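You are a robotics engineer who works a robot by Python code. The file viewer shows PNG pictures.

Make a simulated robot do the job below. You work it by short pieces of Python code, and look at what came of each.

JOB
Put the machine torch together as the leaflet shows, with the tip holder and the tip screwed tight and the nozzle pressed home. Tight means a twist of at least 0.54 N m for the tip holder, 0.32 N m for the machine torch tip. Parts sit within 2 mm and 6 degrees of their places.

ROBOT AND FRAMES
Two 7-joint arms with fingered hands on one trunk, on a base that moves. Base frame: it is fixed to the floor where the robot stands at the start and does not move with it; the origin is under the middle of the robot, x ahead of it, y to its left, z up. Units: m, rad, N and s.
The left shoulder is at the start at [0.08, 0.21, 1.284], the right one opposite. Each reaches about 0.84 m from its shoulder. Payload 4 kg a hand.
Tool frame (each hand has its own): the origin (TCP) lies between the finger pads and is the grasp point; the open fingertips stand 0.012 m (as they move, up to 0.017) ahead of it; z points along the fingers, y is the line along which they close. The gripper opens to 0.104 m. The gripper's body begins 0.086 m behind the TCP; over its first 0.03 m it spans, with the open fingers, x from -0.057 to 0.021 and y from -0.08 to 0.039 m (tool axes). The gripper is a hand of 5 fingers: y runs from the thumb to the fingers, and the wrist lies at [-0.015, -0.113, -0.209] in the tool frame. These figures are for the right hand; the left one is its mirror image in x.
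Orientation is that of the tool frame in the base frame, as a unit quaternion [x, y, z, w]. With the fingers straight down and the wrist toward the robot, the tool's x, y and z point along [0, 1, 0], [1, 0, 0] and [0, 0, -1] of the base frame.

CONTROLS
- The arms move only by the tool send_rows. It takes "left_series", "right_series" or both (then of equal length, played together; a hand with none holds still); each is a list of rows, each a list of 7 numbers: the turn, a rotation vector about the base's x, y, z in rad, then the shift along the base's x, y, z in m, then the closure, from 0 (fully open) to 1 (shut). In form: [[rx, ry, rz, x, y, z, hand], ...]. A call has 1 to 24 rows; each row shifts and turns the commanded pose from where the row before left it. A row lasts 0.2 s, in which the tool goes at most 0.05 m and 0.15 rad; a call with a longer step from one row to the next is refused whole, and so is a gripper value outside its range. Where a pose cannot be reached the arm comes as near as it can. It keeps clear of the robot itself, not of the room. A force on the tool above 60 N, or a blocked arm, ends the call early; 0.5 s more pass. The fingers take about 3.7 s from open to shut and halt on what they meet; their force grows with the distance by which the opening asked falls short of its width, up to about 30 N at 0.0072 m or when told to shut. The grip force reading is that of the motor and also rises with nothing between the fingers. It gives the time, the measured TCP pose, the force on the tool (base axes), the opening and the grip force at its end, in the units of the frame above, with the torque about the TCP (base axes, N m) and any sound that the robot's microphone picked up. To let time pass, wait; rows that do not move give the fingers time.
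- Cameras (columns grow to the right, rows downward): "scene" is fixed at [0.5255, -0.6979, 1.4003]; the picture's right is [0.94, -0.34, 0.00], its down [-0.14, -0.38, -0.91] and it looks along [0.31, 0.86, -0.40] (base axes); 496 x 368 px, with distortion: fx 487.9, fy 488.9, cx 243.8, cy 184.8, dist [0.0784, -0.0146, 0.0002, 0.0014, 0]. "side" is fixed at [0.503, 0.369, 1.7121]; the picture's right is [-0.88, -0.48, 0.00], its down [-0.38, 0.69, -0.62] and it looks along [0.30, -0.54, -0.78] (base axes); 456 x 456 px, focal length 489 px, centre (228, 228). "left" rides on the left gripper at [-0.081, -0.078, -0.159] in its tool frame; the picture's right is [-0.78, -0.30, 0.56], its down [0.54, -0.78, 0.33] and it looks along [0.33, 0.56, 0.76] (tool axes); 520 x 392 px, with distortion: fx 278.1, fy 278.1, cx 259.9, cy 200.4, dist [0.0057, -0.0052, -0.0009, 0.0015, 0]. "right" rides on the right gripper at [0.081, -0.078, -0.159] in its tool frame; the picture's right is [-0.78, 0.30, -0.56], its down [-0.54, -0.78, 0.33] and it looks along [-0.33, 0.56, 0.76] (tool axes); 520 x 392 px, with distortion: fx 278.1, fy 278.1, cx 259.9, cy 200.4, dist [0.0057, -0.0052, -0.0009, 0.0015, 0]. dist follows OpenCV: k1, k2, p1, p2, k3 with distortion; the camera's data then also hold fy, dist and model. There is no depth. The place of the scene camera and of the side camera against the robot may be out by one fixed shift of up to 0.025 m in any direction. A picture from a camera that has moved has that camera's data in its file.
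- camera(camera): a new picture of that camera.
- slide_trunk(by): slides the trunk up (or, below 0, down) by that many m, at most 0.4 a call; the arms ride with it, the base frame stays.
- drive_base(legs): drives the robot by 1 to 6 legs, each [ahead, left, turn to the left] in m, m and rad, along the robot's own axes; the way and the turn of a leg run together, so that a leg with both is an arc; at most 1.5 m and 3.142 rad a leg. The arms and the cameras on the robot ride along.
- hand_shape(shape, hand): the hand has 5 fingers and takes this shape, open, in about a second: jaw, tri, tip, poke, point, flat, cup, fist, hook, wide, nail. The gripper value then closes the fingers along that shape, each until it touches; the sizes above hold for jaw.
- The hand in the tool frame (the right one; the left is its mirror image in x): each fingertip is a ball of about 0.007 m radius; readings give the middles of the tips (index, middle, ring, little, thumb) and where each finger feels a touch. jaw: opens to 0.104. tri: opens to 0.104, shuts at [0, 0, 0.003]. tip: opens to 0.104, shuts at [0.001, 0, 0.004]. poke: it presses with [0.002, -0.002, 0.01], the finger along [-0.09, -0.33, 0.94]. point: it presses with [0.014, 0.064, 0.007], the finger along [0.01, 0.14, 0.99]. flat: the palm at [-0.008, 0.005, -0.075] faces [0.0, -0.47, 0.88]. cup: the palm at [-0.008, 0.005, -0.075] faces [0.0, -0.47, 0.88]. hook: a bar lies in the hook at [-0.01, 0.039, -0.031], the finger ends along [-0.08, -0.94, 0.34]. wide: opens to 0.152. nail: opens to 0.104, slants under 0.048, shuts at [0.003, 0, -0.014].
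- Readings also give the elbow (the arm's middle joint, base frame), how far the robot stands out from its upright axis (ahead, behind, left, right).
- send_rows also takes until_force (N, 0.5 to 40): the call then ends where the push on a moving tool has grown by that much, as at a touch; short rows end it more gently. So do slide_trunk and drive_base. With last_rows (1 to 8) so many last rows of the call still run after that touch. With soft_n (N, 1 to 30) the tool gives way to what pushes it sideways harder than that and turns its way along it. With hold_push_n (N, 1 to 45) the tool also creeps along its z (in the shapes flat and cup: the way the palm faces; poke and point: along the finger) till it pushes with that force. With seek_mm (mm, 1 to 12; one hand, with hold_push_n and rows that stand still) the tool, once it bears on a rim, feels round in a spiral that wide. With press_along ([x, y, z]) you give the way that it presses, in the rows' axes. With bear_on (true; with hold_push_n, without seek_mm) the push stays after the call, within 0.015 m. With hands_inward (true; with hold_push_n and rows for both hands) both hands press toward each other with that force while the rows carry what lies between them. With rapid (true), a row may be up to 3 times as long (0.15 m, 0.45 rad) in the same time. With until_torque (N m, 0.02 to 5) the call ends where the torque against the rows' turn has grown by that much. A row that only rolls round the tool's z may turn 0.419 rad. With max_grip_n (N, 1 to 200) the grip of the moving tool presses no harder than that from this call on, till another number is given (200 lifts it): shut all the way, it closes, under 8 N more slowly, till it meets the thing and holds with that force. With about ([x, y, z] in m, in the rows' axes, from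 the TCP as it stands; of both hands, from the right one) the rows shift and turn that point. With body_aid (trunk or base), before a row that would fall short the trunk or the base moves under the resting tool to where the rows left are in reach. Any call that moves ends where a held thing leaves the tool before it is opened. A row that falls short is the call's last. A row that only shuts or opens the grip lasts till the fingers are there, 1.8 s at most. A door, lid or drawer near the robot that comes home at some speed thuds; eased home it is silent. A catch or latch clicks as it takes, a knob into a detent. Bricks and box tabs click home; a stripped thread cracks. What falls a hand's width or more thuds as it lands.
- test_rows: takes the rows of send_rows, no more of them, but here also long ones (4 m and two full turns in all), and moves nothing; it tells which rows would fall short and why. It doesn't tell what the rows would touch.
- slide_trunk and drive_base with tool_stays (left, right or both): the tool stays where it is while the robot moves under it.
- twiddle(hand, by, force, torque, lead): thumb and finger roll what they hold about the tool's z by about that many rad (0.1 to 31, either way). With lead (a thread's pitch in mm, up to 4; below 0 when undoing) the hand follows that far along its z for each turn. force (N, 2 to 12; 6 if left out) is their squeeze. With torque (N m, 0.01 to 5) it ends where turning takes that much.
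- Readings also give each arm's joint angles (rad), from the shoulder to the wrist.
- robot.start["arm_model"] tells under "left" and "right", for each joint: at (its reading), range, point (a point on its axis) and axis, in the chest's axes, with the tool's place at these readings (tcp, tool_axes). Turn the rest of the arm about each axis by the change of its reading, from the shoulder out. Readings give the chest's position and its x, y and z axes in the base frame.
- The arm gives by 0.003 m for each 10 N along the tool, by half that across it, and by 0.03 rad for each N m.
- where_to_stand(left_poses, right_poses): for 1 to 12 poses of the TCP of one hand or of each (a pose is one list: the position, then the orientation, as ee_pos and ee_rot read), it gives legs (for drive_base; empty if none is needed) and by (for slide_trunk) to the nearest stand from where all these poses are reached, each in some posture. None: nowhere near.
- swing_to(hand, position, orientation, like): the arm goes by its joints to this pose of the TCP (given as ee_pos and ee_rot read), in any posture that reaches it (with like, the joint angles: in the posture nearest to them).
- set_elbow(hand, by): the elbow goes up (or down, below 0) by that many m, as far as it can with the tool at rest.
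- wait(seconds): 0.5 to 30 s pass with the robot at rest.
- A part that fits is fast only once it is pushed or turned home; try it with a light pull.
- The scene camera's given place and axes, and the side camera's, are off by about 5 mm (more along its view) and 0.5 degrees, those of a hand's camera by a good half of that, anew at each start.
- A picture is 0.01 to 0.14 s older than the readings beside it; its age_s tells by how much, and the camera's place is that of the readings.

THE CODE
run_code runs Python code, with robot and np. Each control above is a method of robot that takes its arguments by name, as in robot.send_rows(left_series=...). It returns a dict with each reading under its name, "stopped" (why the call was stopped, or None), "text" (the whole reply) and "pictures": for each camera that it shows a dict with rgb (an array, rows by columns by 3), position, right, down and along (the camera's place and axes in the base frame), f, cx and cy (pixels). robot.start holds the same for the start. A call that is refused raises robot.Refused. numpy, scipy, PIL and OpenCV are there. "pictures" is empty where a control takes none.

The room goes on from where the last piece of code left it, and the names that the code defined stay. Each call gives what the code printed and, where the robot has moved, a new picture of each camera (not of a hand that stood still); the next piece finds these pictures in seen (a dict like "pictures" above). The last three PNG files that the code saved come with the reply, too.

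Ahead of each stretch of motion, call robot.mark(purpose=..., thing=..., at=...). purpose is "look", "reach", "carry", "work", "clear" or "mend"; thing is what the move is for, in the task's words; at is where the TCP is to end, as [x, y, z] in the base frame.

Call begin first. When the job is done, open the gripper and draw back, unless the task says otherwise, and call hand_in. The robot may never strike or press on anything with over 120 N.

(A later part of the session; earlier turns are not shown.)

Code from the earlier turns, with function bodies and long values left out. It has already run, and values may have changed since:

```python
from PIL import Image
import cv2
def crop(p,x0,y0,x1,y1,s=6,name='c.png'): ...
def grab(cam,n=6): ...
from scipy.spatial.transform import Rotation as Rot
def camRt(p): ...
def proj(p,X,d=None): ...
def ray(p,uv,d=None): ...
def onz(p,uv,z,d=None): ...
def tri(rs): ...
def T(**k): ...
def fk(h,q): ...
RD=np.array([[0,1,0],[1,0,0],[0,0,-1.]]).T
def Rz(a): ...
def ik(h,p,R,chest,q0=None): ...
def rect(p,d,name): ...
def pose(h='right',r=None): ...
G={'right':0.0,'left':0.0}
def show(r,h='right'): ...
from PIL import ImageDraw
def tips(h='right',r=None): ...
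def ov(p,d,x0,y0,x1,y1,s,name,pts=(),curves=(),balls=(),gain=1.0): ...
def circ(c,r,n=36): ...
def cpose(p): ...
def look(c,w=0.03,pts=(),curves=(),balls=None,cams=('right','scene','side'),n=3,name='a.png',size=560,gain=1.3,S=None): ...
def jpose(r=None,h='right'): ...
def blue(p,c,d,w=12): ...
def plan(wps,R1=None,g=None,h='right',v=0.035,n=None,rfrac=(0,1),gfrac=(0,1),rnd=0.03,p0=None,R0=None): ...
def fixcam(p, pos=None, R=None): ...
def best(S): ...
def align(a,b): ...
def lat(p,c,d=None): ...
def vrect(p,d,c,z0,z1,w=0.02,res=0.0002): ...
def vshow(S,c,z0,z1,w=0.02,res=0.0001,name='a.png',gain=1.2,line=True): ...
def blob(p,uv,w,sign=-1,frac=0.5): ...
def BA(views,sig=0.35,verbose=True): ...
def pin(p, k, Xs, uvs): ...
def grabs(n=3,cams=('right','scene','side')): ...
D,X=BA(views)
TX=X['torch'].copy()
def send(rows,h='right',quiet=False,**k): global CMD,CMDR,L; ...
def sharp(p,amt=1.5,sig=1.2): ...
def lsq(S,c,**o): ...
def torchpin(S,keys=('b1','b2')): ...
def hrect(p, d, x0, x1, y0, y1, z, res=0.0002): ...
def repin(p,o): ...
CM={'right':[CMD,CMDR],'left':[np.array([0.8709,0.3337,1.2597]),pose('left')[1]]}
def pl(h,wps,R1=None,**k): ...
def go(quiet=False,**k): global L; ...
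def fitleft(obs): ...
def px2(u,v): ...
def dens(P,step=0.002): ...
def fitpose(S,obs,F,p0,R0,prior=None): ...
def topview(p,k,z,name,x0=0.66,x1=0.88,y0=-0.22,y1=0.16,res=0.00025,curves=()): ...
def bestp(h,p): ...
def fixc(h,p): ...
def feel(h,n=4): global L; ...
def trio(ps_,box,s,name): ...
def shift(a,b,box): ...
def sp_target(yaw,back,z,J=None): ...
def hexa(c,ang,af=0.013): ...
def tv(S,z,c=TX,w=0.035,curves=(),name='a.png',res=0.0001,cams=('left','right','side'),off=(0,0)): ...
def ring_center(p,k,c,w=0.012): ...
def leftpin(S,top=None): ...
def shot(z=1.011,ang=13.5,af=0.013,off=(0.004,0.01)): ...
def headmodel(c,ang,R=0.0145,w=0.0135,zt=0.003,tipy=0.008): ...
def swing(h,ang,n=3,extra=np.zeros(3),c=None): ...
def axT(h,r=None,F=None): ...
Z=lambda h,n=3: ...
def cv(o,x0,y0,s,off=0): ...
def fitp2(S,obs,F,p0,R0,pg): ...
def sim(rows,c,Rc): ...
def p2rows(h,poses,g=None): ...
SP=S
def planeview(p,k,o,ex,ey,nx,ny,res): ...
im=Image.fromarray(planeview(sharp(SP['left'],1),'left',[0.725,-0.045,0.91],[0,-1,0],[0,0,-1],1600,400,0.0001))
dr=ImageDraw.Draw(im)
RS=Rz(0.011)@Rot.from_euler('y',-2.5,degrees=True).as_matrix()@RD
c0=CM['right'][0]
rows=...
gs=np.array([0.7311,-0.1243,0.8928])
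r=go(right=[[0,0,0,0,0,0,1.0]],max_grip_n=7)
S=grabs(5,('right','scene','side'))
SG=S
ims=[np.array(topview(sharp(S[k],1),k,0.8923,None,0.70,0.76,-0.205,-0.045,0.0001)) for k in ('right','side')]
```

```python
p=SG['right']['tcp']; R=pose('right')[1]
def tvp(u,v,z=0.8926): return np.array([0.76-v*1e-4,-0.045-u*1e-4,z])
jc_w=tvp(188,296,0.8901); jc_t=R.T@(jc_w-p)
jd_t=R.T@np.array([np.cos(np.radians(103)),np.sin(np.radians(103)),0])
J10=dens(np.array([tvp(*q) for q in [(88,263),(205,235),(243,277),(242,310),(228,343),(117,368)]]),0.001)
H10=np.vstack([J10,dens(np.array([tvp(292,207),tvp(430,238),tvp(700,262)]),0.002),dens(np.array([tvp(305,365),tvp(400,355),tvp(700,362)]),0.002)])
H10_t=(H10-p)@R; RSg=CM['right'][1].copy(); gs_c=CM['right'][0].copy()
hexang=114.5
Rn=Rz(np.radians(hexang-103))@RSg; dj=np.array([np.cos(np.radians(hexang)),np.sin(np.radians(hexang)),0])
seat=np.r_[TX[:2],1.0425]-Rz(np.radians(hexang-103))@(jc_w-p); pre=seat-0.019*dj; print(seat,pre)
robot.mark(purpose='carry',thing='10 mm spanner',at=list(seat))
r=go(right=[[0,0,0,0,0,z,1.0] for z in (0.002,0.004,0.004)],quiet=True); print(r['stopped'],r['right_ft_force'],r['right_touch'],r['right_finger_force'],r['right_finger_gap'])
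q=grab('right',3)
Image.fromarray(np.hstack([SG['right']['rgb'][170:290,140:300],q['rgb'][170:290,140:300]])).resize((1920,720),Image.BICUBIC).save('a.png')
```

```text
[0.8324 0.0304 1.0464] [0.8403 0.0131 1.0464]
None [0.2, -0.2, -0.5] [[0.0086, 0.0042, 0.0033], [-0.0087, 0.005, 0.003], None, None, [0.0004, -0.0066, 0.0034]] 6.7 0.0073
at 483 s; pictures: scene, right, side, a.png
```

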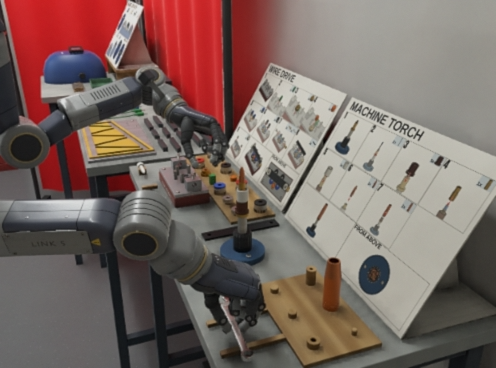

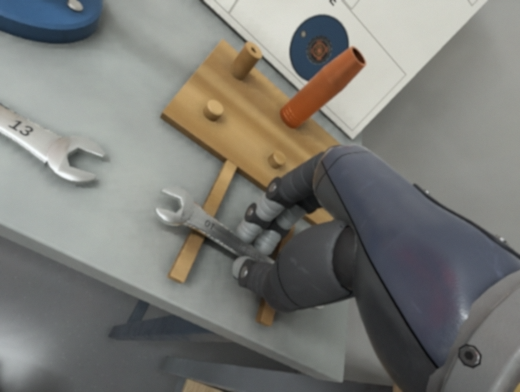

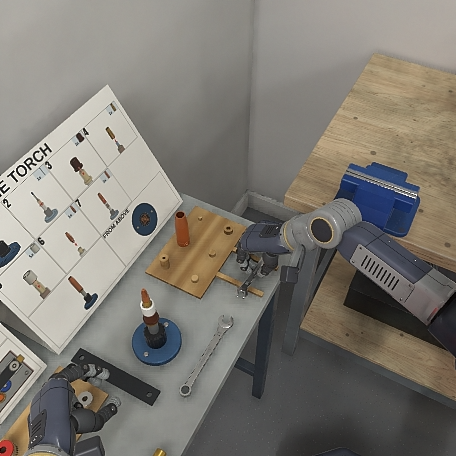

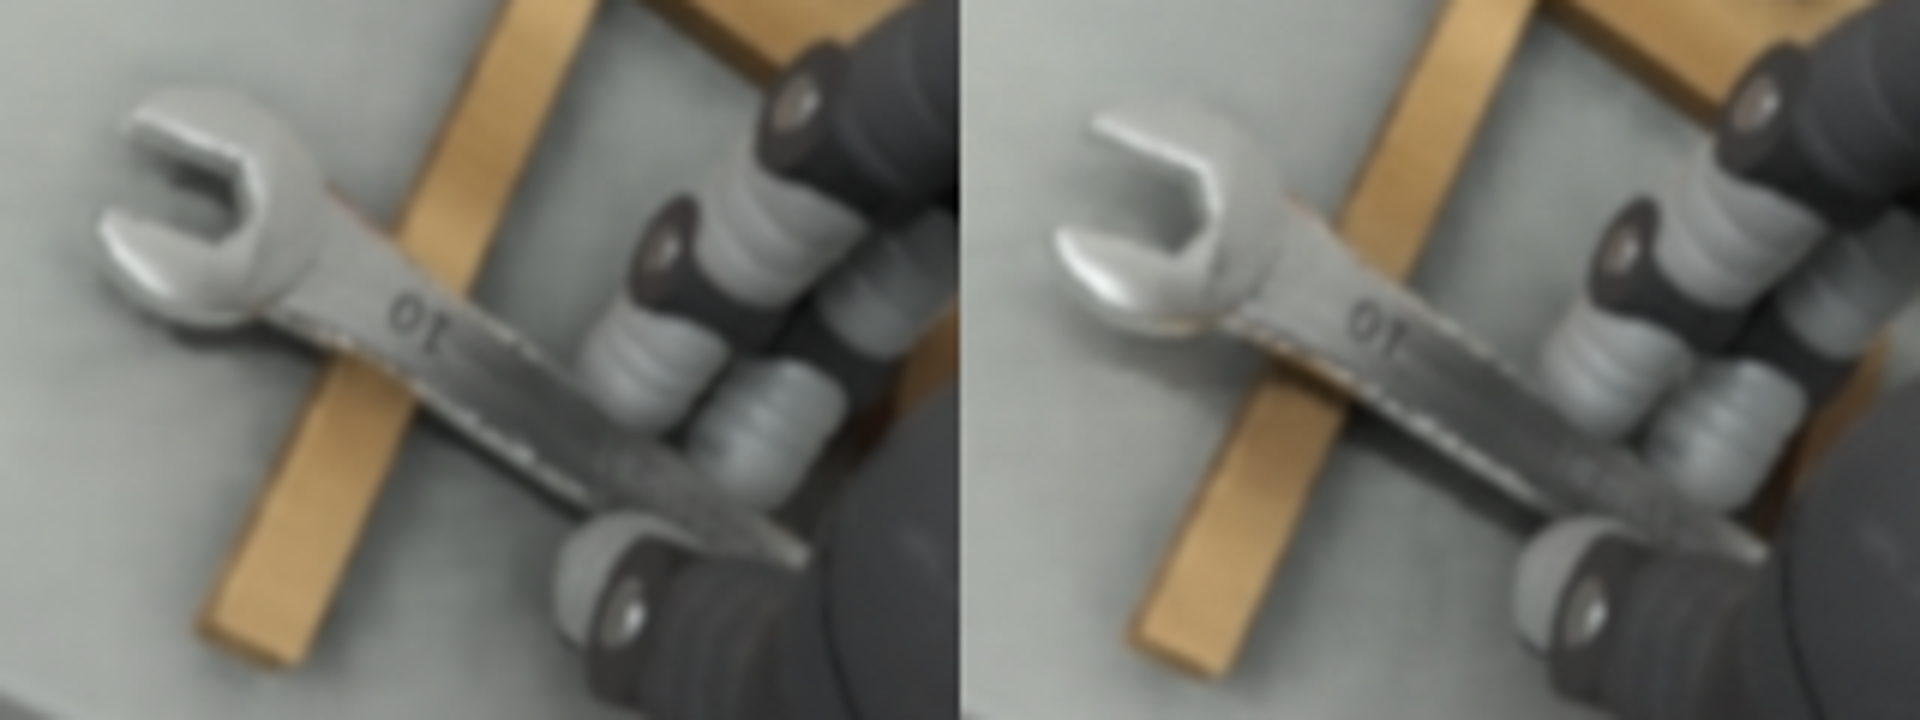

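```python
q0=q
pre=seat-0.021*dj
rows=pl('right',[[0.735,-0.12,0.96],pre-0.03*dj+[-0.02,0,0],pre],Rn,n=14,rfrac=(0.15,0.8),rnd=0.04)
r=go(right=rows+Z('right',1))
S=grabs(5,('left','right','scene','side')); S['right']=fixc('right',S['right']); tcp=S['right']['tcp'].copy(); cp=S['right']['position'].copy(); S=torchpin(S); tcp+=S['right']['position']-cp
R=pose('right')[1]; Hn=tcp+H10_t@R.T; print('jaw centre',tcp+R@jc_t)
tv(S,1.045,w=0.03,off=(0.005,-0.012),curves=[Hn,hexa([TX[0],TX[1],1.045],hexang,0.010)],name='a.png')
vshow({k:sharp(S[k],1) for k in ('left','scene')},tcp+R@jc_t,1.02,1.07,w=0.04,res=0.0001,name='b.png',gain=1.3)
Image.fromarray(np.hstack([q0['rgb'][170:290,140:300],S['right']['rgb'][170:290,140:300]])).resize((1920,720),Image.BICUBIC).save('c.png')
```

```text
t 486.5 stop: None | p [0.8391 0.0109 1.0469] z-axis [ 0.0431  0.0089 -0.999 ] yaw 0.213 F [-0.9, -0.8, -0.7] T [-0.01, 0.0, -0.03] gap 0.0067 gf 6.9
  tips [0.0094, 0.0112, 0.0045] [0.0004, -0.0121, 0.0025] q [0.276, 0.393, -0.541, 1.74, 0.143, -1.384, 0.112] elbow [0.4833, -0.1193, 1.0913]
  > right_touch: [[0.0086, 0.005, 0.0043], [-0.0082, 0.0053, 0.004], -, -, [-0.0009, -0.006, 0.0028]]
  > right joints allow a turn about the tool's z of: [3.142, -3.316]
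  CMD [0.8411 0.0113 1.0464] jp [0.8369 0.0106 1.0471]
right read [0.8391 0.0109 1.0469] cam [0.84   0.0122 1.0469] joints [0.8396 0.0096 1.0453]
pin shift [ 0.0004 -0.0002  0.    ]
jaw centre [0.8277 0.0703 1.0425]
left lateral [-0.8959 -0.4443] centre px 400
scene lateral [ 0.9354 -0.3536] centre px 1200
at 487 s; pictures: scene, right, side, a.png, b.png, c.png
```

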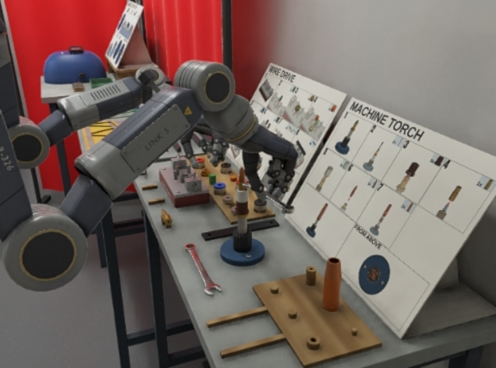

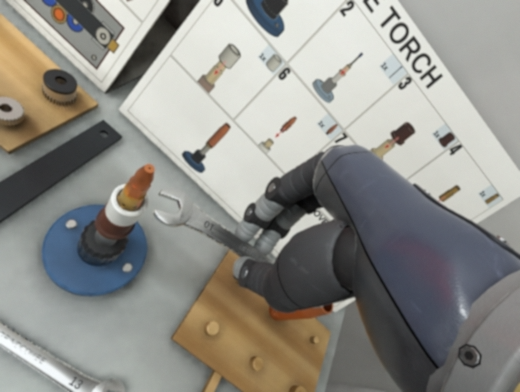

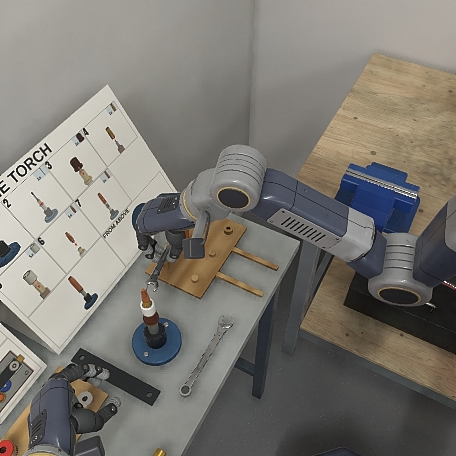

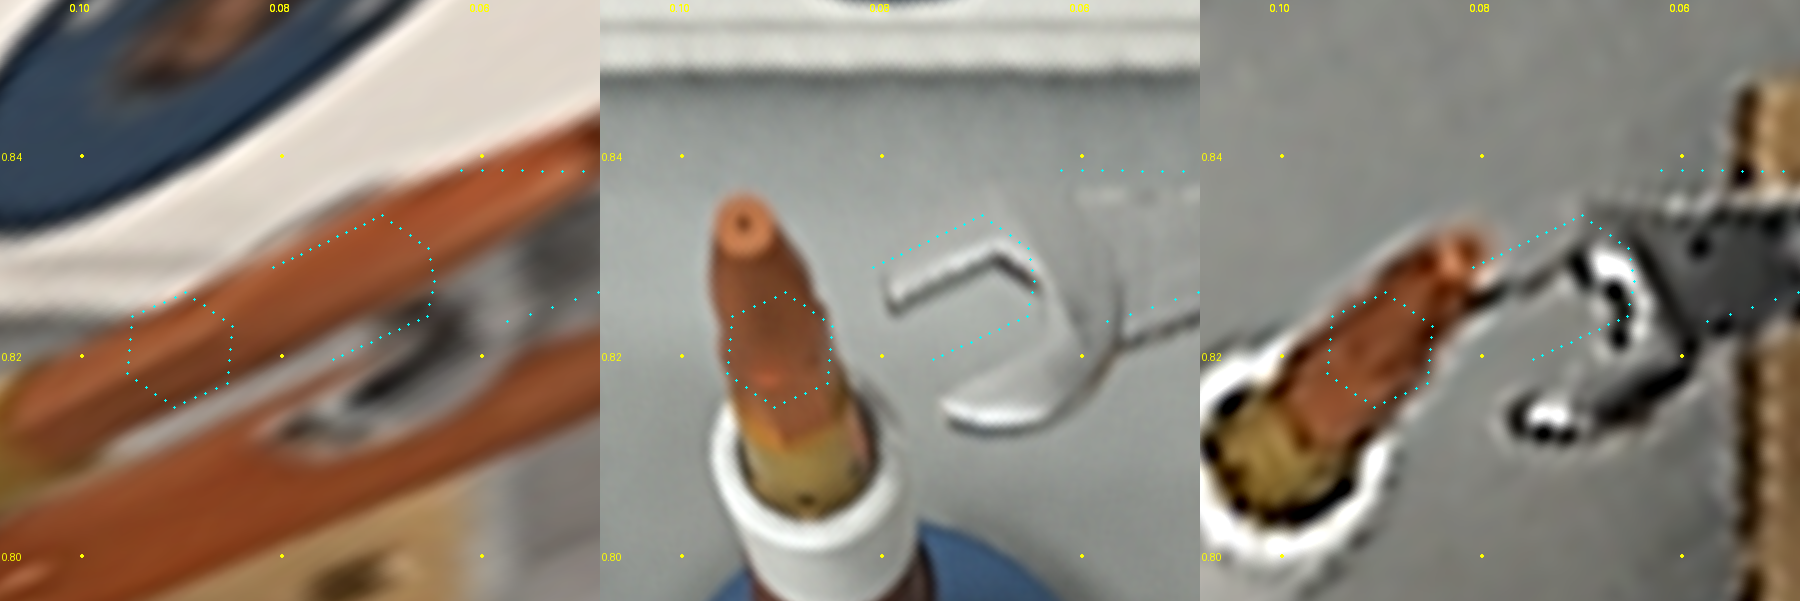

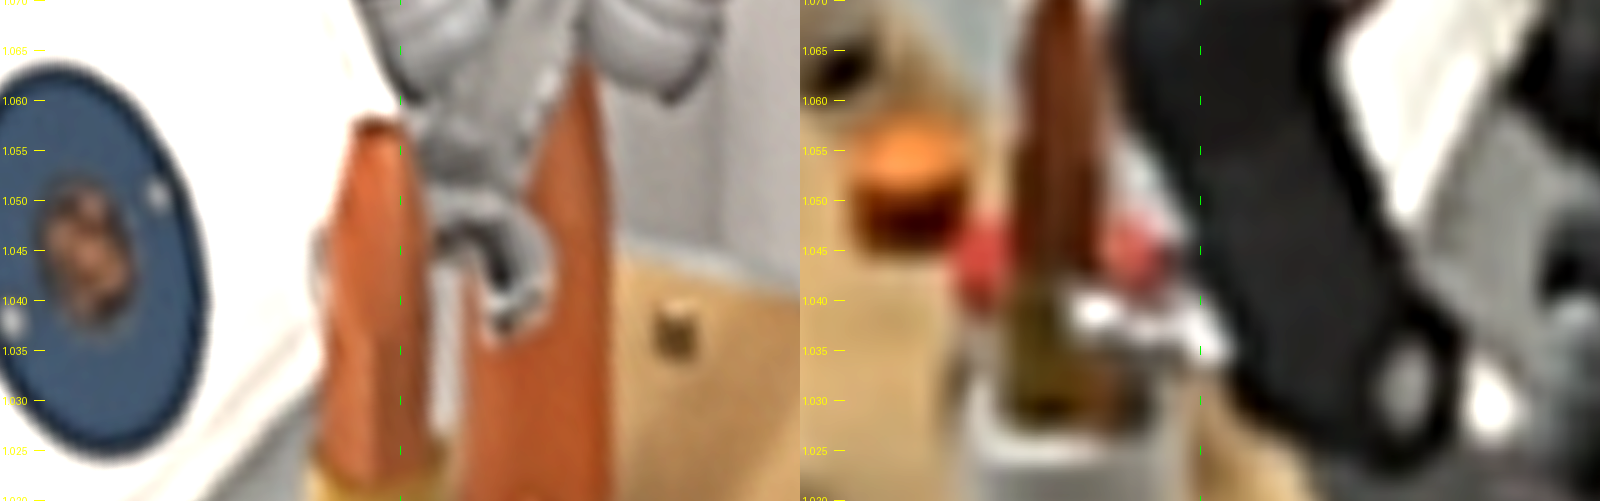

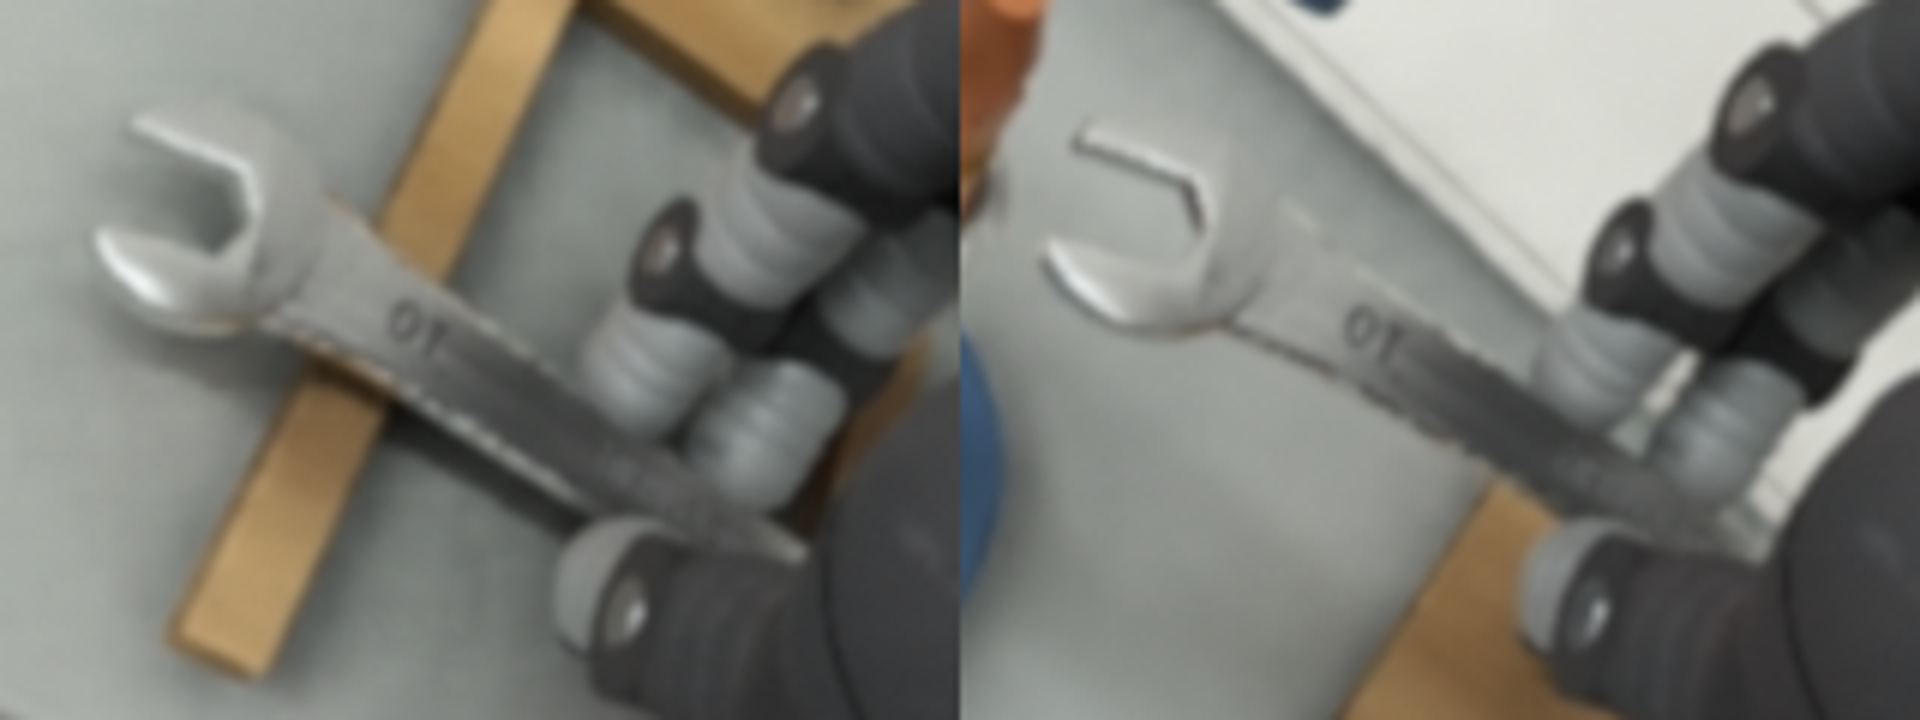

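```python
dj=np.array([np.cos(np.radians(115)),np.sin(np.radians(115)),0]); nj=np.array([-dj[1],dj[0],0])
mv=dj*0.0072-nj*0.0054
r=go(right=[[0,0,0,*(mv*f),1.0] for f in (0.3,0.4,0.3)]+Z('right',1))
def sview(hexang=114.5):
    global S,tcp
    S=grabs(5,('left','right','scene','side')); S['right']=fixc('right',S['right']); tcp=S['right']['tcp'].copy(); cp=S['right']['position'].copy(); S=torchpin(S); tcp+=S['right']['position']-cp
    tv(S,1.045,w=0.021,off=(0.003,-0.008),res=0.00005,curves=[hexa([TX[0],TX[1],1.045],hexang,0.010)],name='a.png',cams=('right','side'))
    cam=S['right']['position']
    for nm,P in (('top',np.r_[TX[:2],1.066]),):
        Q=onz(S['right'],proj(S['right'],P,D['right'])[0],1.045,D['right']); print(nm,'expected at',((TX[1]-0.008+0.021-Q[1])/5e-5).round(),((TX[0]+0.003+0.021-Q[0])/5e-5).round())
    vshow({k:sharp(S[k],1) for k in ('left','scene')},TX,1.025,1.07,w=0.025,res=0.00006,name='b.png',gain=1.2)
sview()
```

```text
t 487.8 stop: None | p [0.8432 0.0203 1.0458] z-axis [ 0.0431  0.0089 -0.999 ] yaw 0.213 F [-0.5, -0.8, -0.7] T [0.0, 0.02, 0.02] gap 0.0087 gf 6.8
  tips [0.0086, 0.0093, 0.0036] [0.0006, -0.0118, 0.0021] q [0.251, 0.405, -0.548, 1.726, 0.131, -1.381, 0.141] elbow [0.4862, -0.1159, 1.0902]
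  > right_touch: [[0.0094, 0.0047, 0.0018], [-0.0093, 0.0046, 0.0046], -, -, [0.0002, -0.0064, 0.0036]]
  > right joints allow a turn about the tool's z of: [3.142, -3.316]
  CMD [0.8429 0.0201 1.0464] jp [0.8389 0.0203 1.0469]
right read [0.8432 0.0203 1.0458] cam [0.8416 0.0207 1.0463] joints [0.8416 0.0193 1.0451]
pin shift [ 0.0006 -0.001   0.0003]
top expected at 220.0 240.0
left lateral [-0.8916 -0.4528] centre px 417
scene lateral [ 0.9411 -0.3382] centre px 1251
at 488 s; pictures: scene, right, side, a.png, b.png
```

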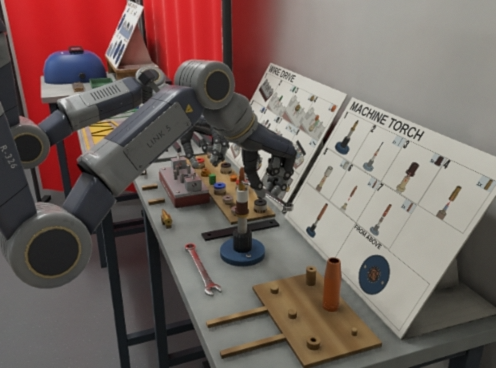

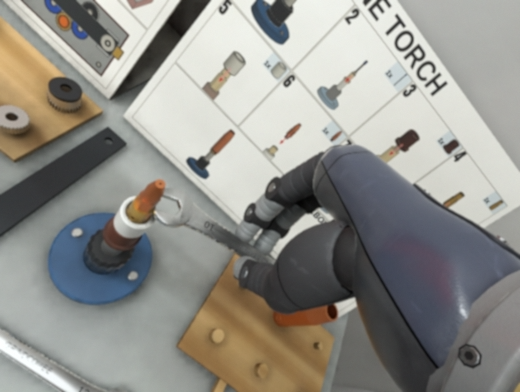

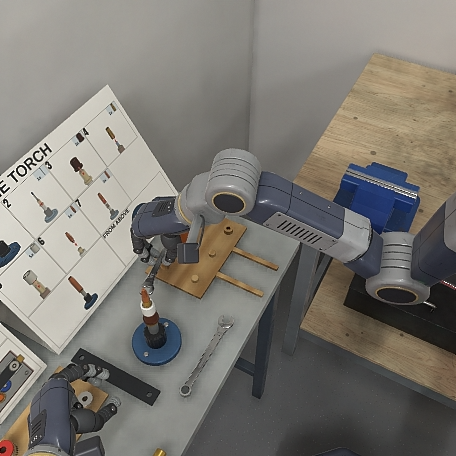

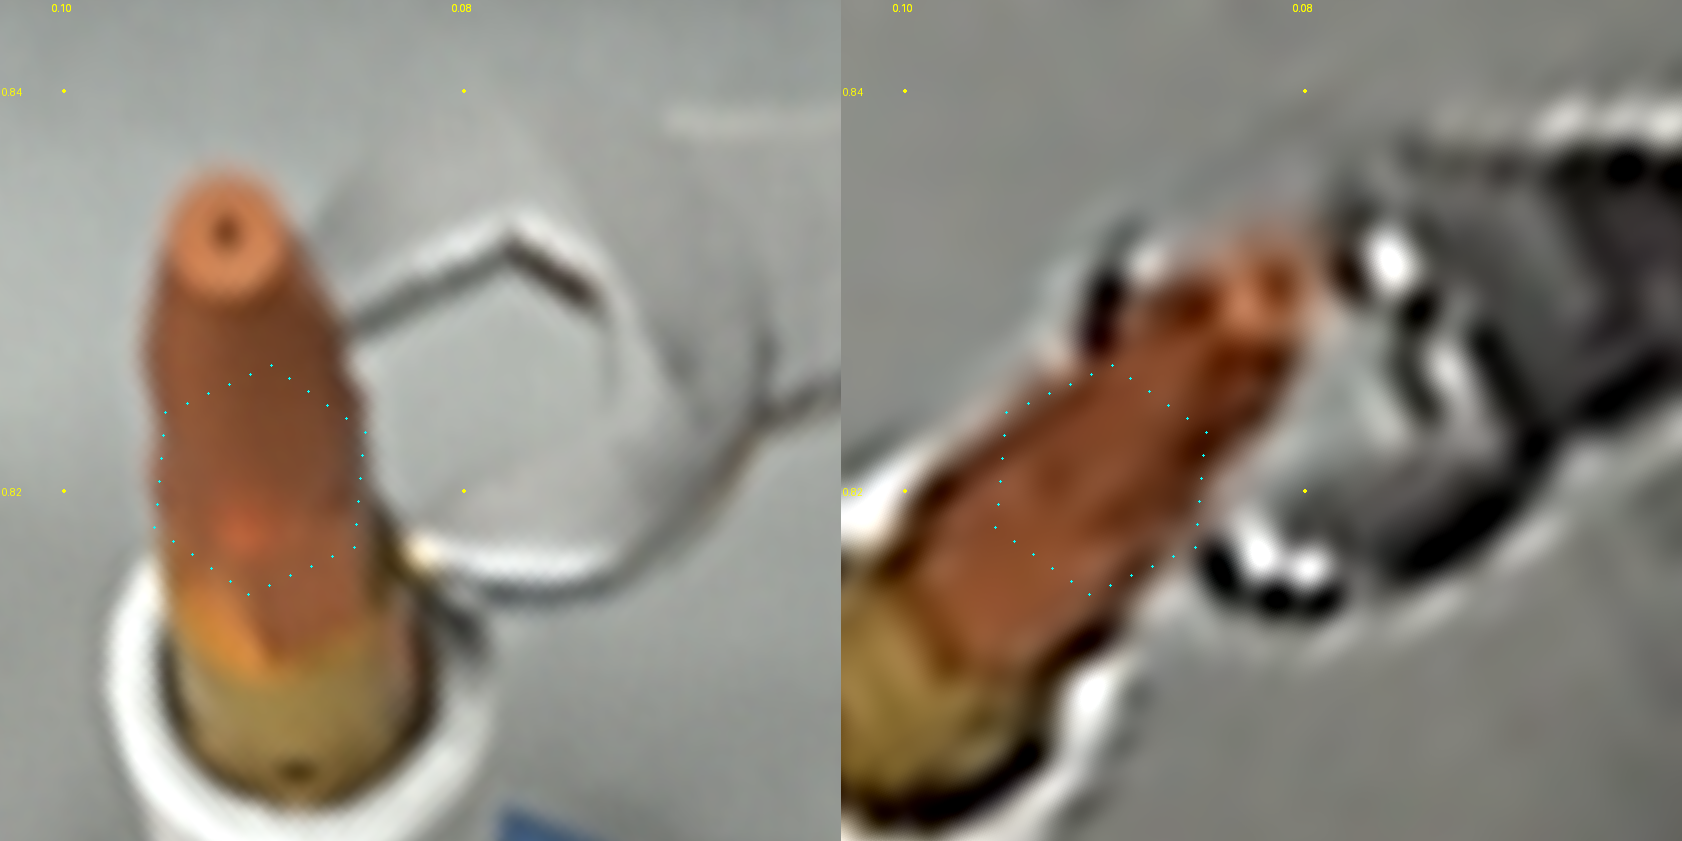

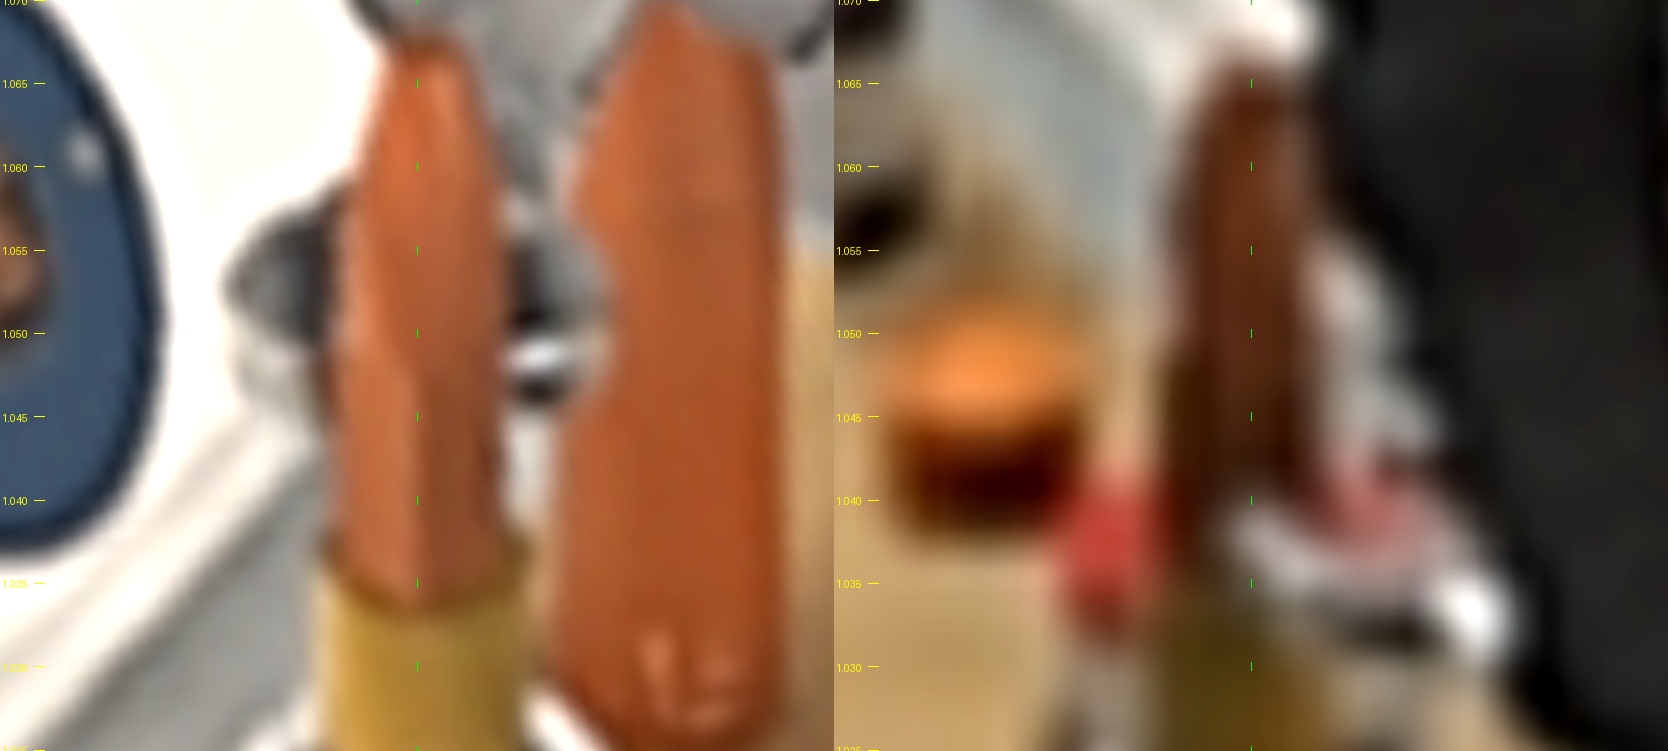

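```python
dj=np.array([np.cos(np.radians(116)),np.sin(np.radians(116)),0]); nj=np.array([-dj[1],dj[0],0])
c_pre=CM['right'][0].copy()
robot.mark(purpose='work',thing='machine torch tip',at=list(c_pre+dj*0.013))
r=go(right=[[0,0,0,*(dj*0.0009),1.0]]*15,until_force=2.5)
print('went',(CM['right'][0]-c_pre)@dj)
feel('right',1); axT('right')
sview()
```

```text
t 490.3 stop: stopped in row 10 (right hand): the force on the tool changed by as much as was asked; the commanded pose now lies on the row's line, as far along as the tool got | p [0.839  0.0251 1.0465] z-axis [ 0.0431  0.0088 -0.999 ] yaw 0.210 F [-0.1, -1.4, 0.1] T [-0.01, 0.02, -0.02] gap 0.0065 gf 6.4
  tips [0.0086, 0.0093, 0.0036] [-0.0002, -0.0126, 0.0031] q [0.239, 0.401, -0.553, 1.735, 0.119, -1.388, 0.159] elbow [0.4854, -0.116, 1.09]
  > right_touch: [[0.0091, 0.005, 0.0022], [-0.0093, 0.0054, 0.0045], -, -, [-0.0006, -0.006, 0.0028]]
  > right joints allow a turn about the tool's z of: [3.142, -3.316]
  > stopped in row 10 (right hand): the force on the tool changed by as much as was asked; the commanded pose now lies on the row's line, as far along as the tool got
  CMD [0.8402 0.0257 1.0464] jp [0.8357 0.0253 1.0476]
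went 0.006209999999999205
F,T [ 0.15 -1.88 -0.63  0.    0.   -0.02] gap 0.0065 gf 6.7
touch [[0.0089, 0.0044, 0.0033], [-0.0089, 0.005, 0.0041], [-0.0004, -0.0067, 0.0024]] [1 1 0 0 1]
tips  [[0.0086, 0.0093, 0.0036], [-0.0093, 0.0105, 0.0036], [-0.0002, -0.0126, 0.0031]]
  twist on part -0.045 (force -0.025 + hand -0.02), radial 1.85, Fz -0.63
right read [0.839  0.0252 1.0464] cam [0.8382 0.0264 1.0471] joints [0.8384 0.0243 1.0457]
pin shift [ 0.0004 -0.0005  0.0003]
top expected at 239.0 230.0
left lateral [-0.8913 -0.4535] centre px 417
scene lateral [ 0.9411 -0.3382] centre px 1251
at 491 s; pictures: scene, right, side, a.png, b.png
```

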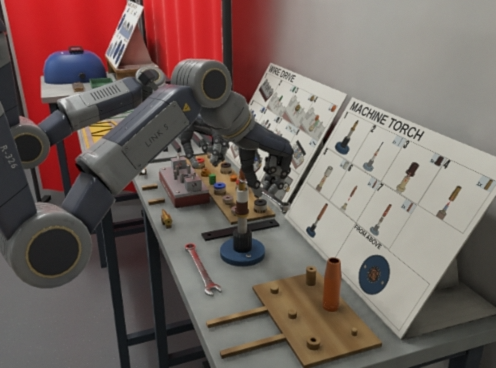

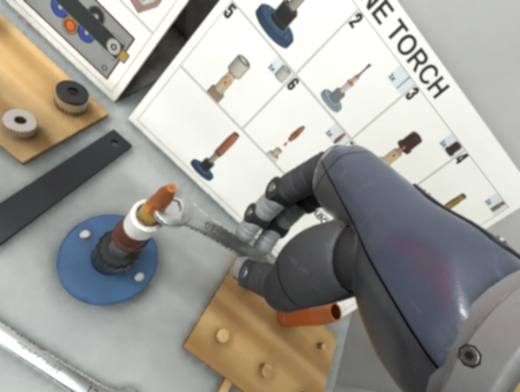

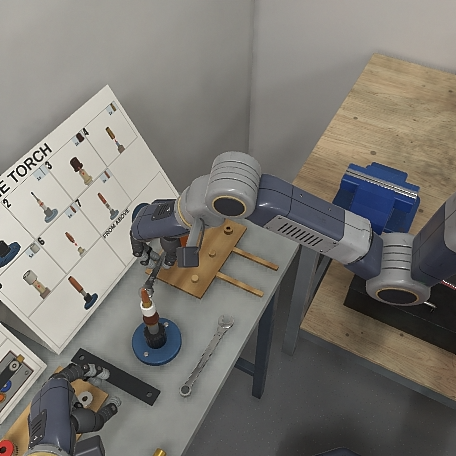

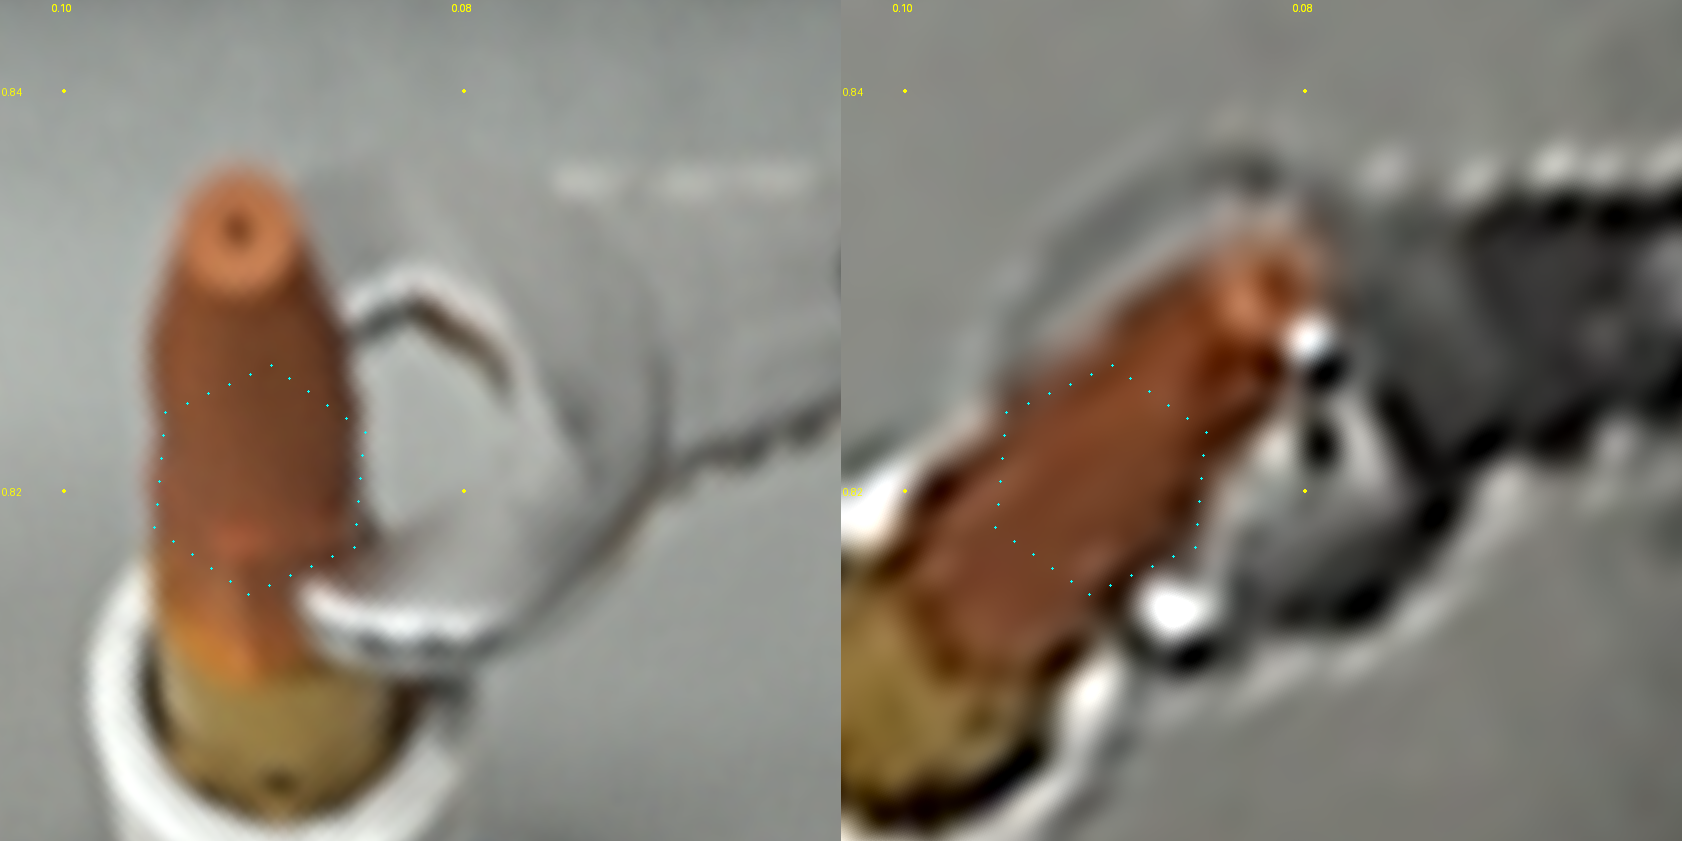

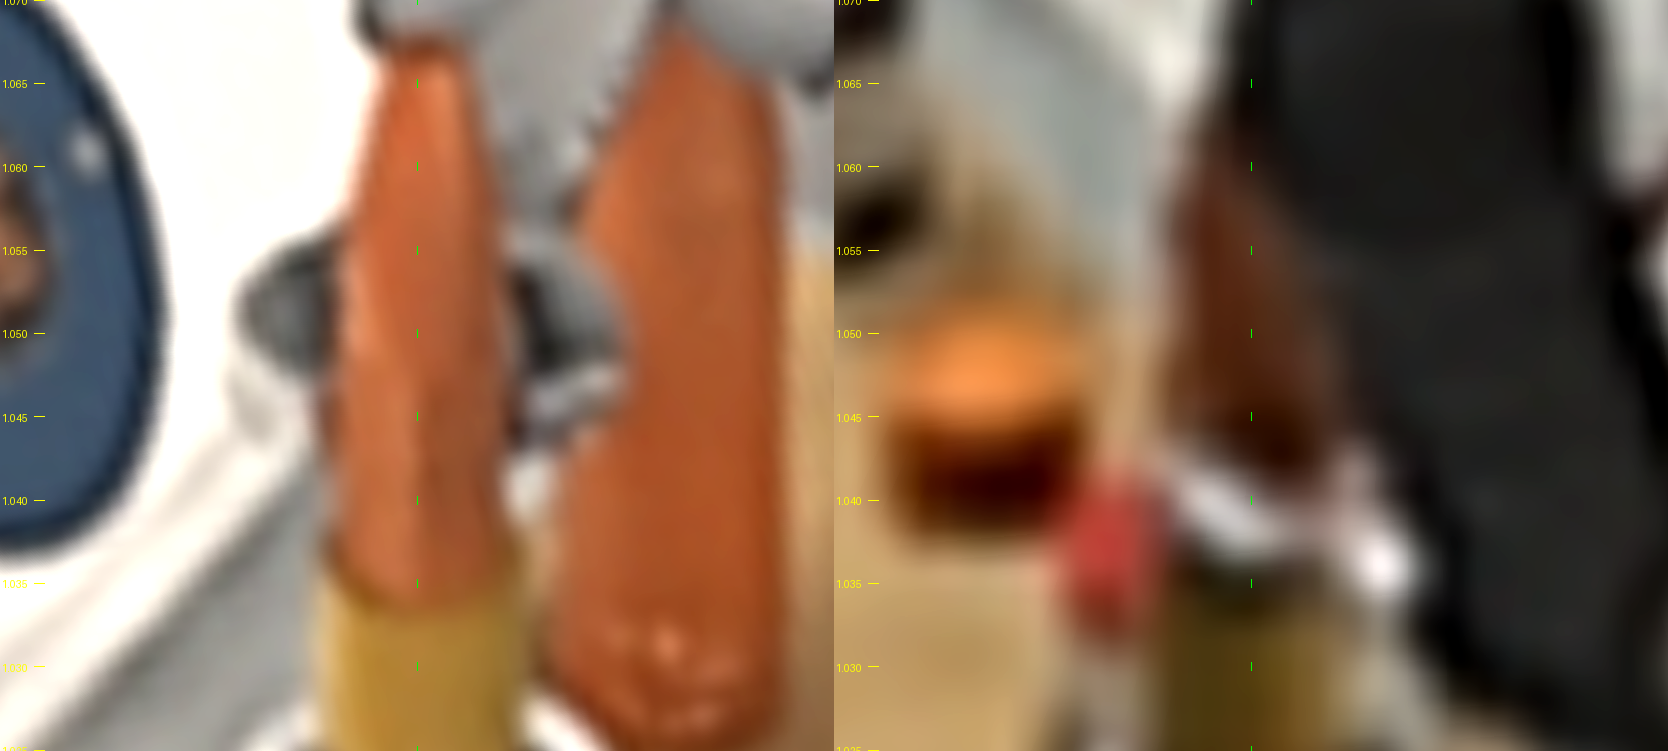

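```python
r=go(right=[[0,0,0,*(-dj*0.0012-nj*0.0003),1.0],[0,0,0,*(-nj*0.0004),1.0]]+Z('right',2),quiet=True); print(r['right_mean force'])
sview()
```

```text
[-0.33, -1.24, -0.33]
right read [0.8409 0.0255 1.0473] cam [0.8396 0.0265 1.0471] joints [0.8399 0.024  1.0463]
pin shift [-0.0004 -0.      0.0002]
top expected at 240.0 233.0
left lateral [-0.8915 -0.453 ] centre px 417
scene lateral [ 0.9411 -0.3382] centre px 1251
at 492 s; pictures: scene, side, a.png, b.png
```

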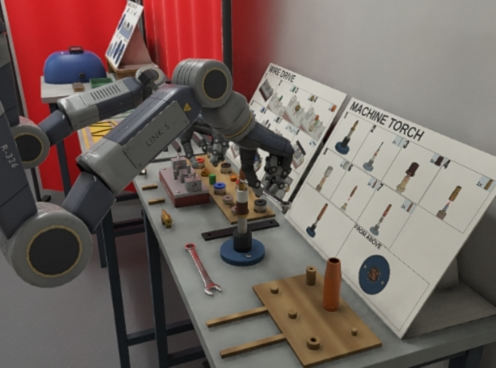

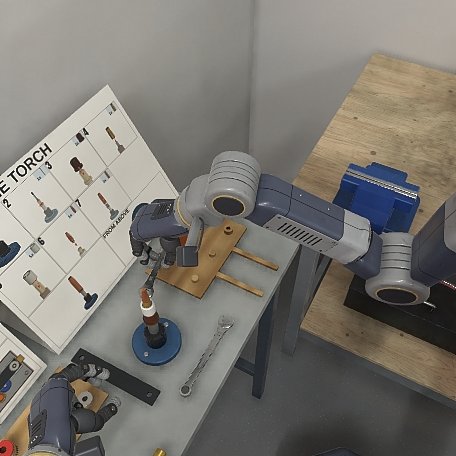

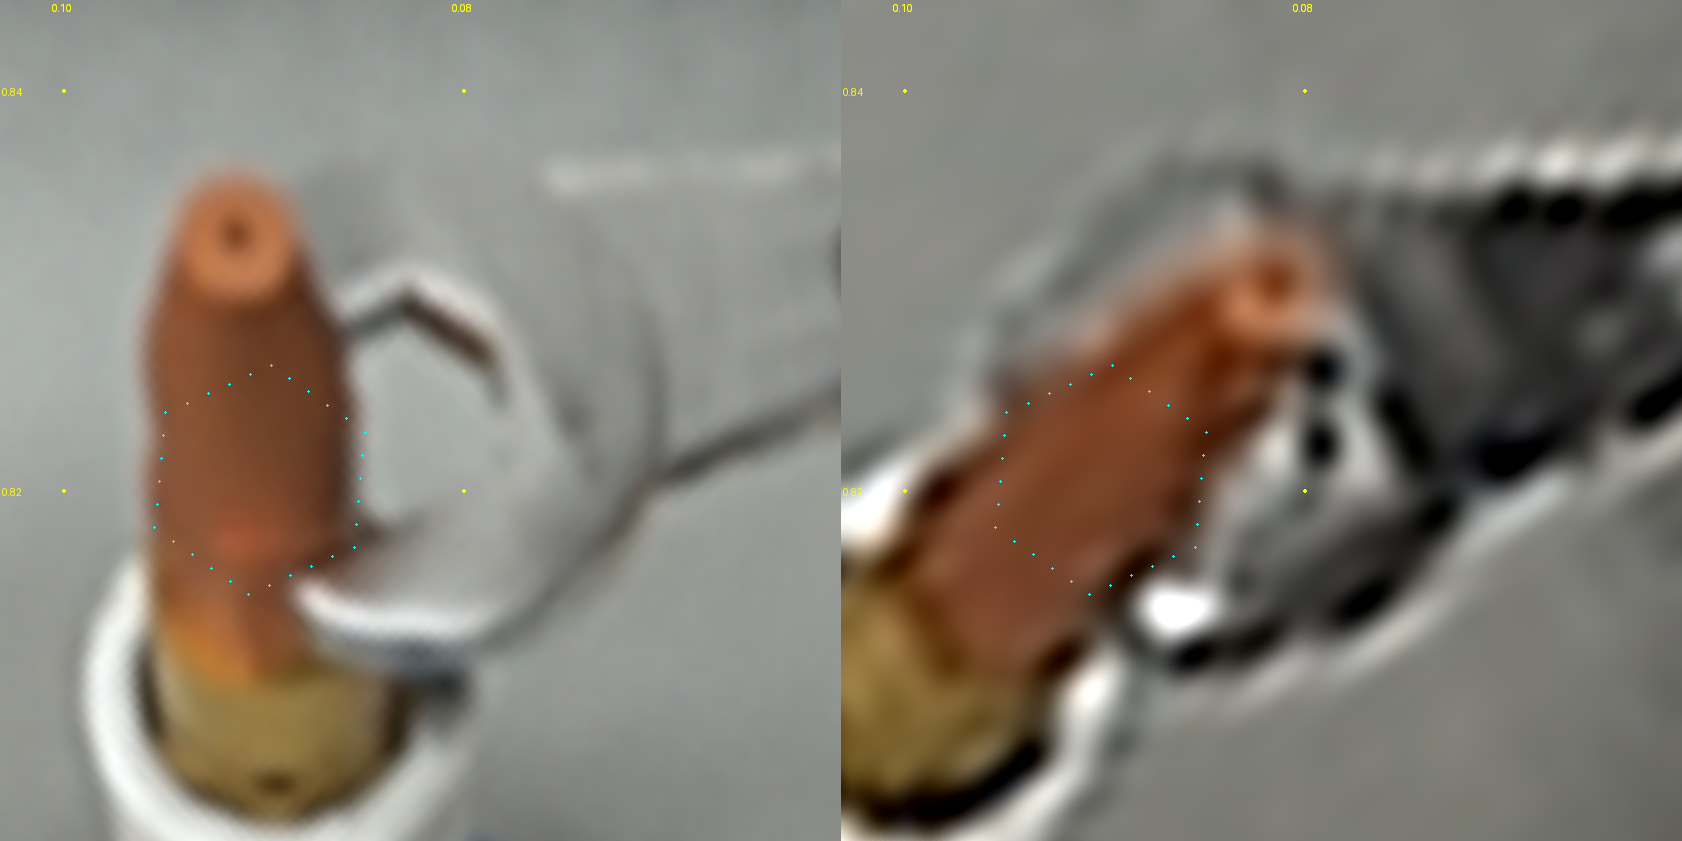

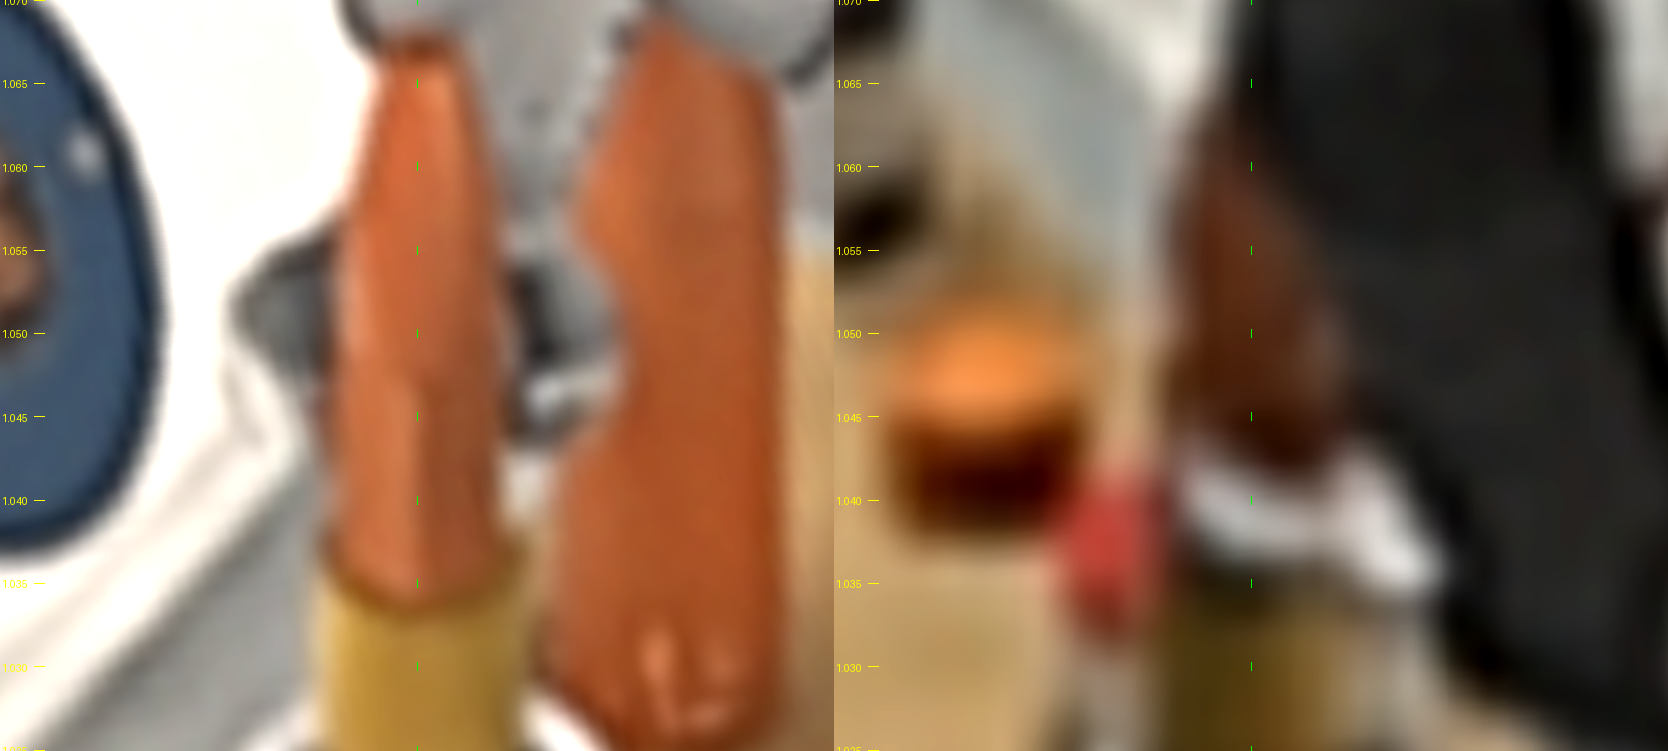

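```python
L=r=robot.wait(seconds=1.0); F=np.array(r['right_mean force']); print(F,'along',F@dj,'lat',F@nj,r['right_torque'],r['right_touch'])
```

```text
[-0.89 -1.03 -0.37] along -0.535607547045863 lat 1.2514489823990085 [0.01, 0.02, 0.01] [[0.0081, 0.005, 0.0036], [-0.0097, 0.0047, 0.0043], None, None, [-0.0007, -0.0066, 0.0032]]
at 493 s; pictures: scene, side
```

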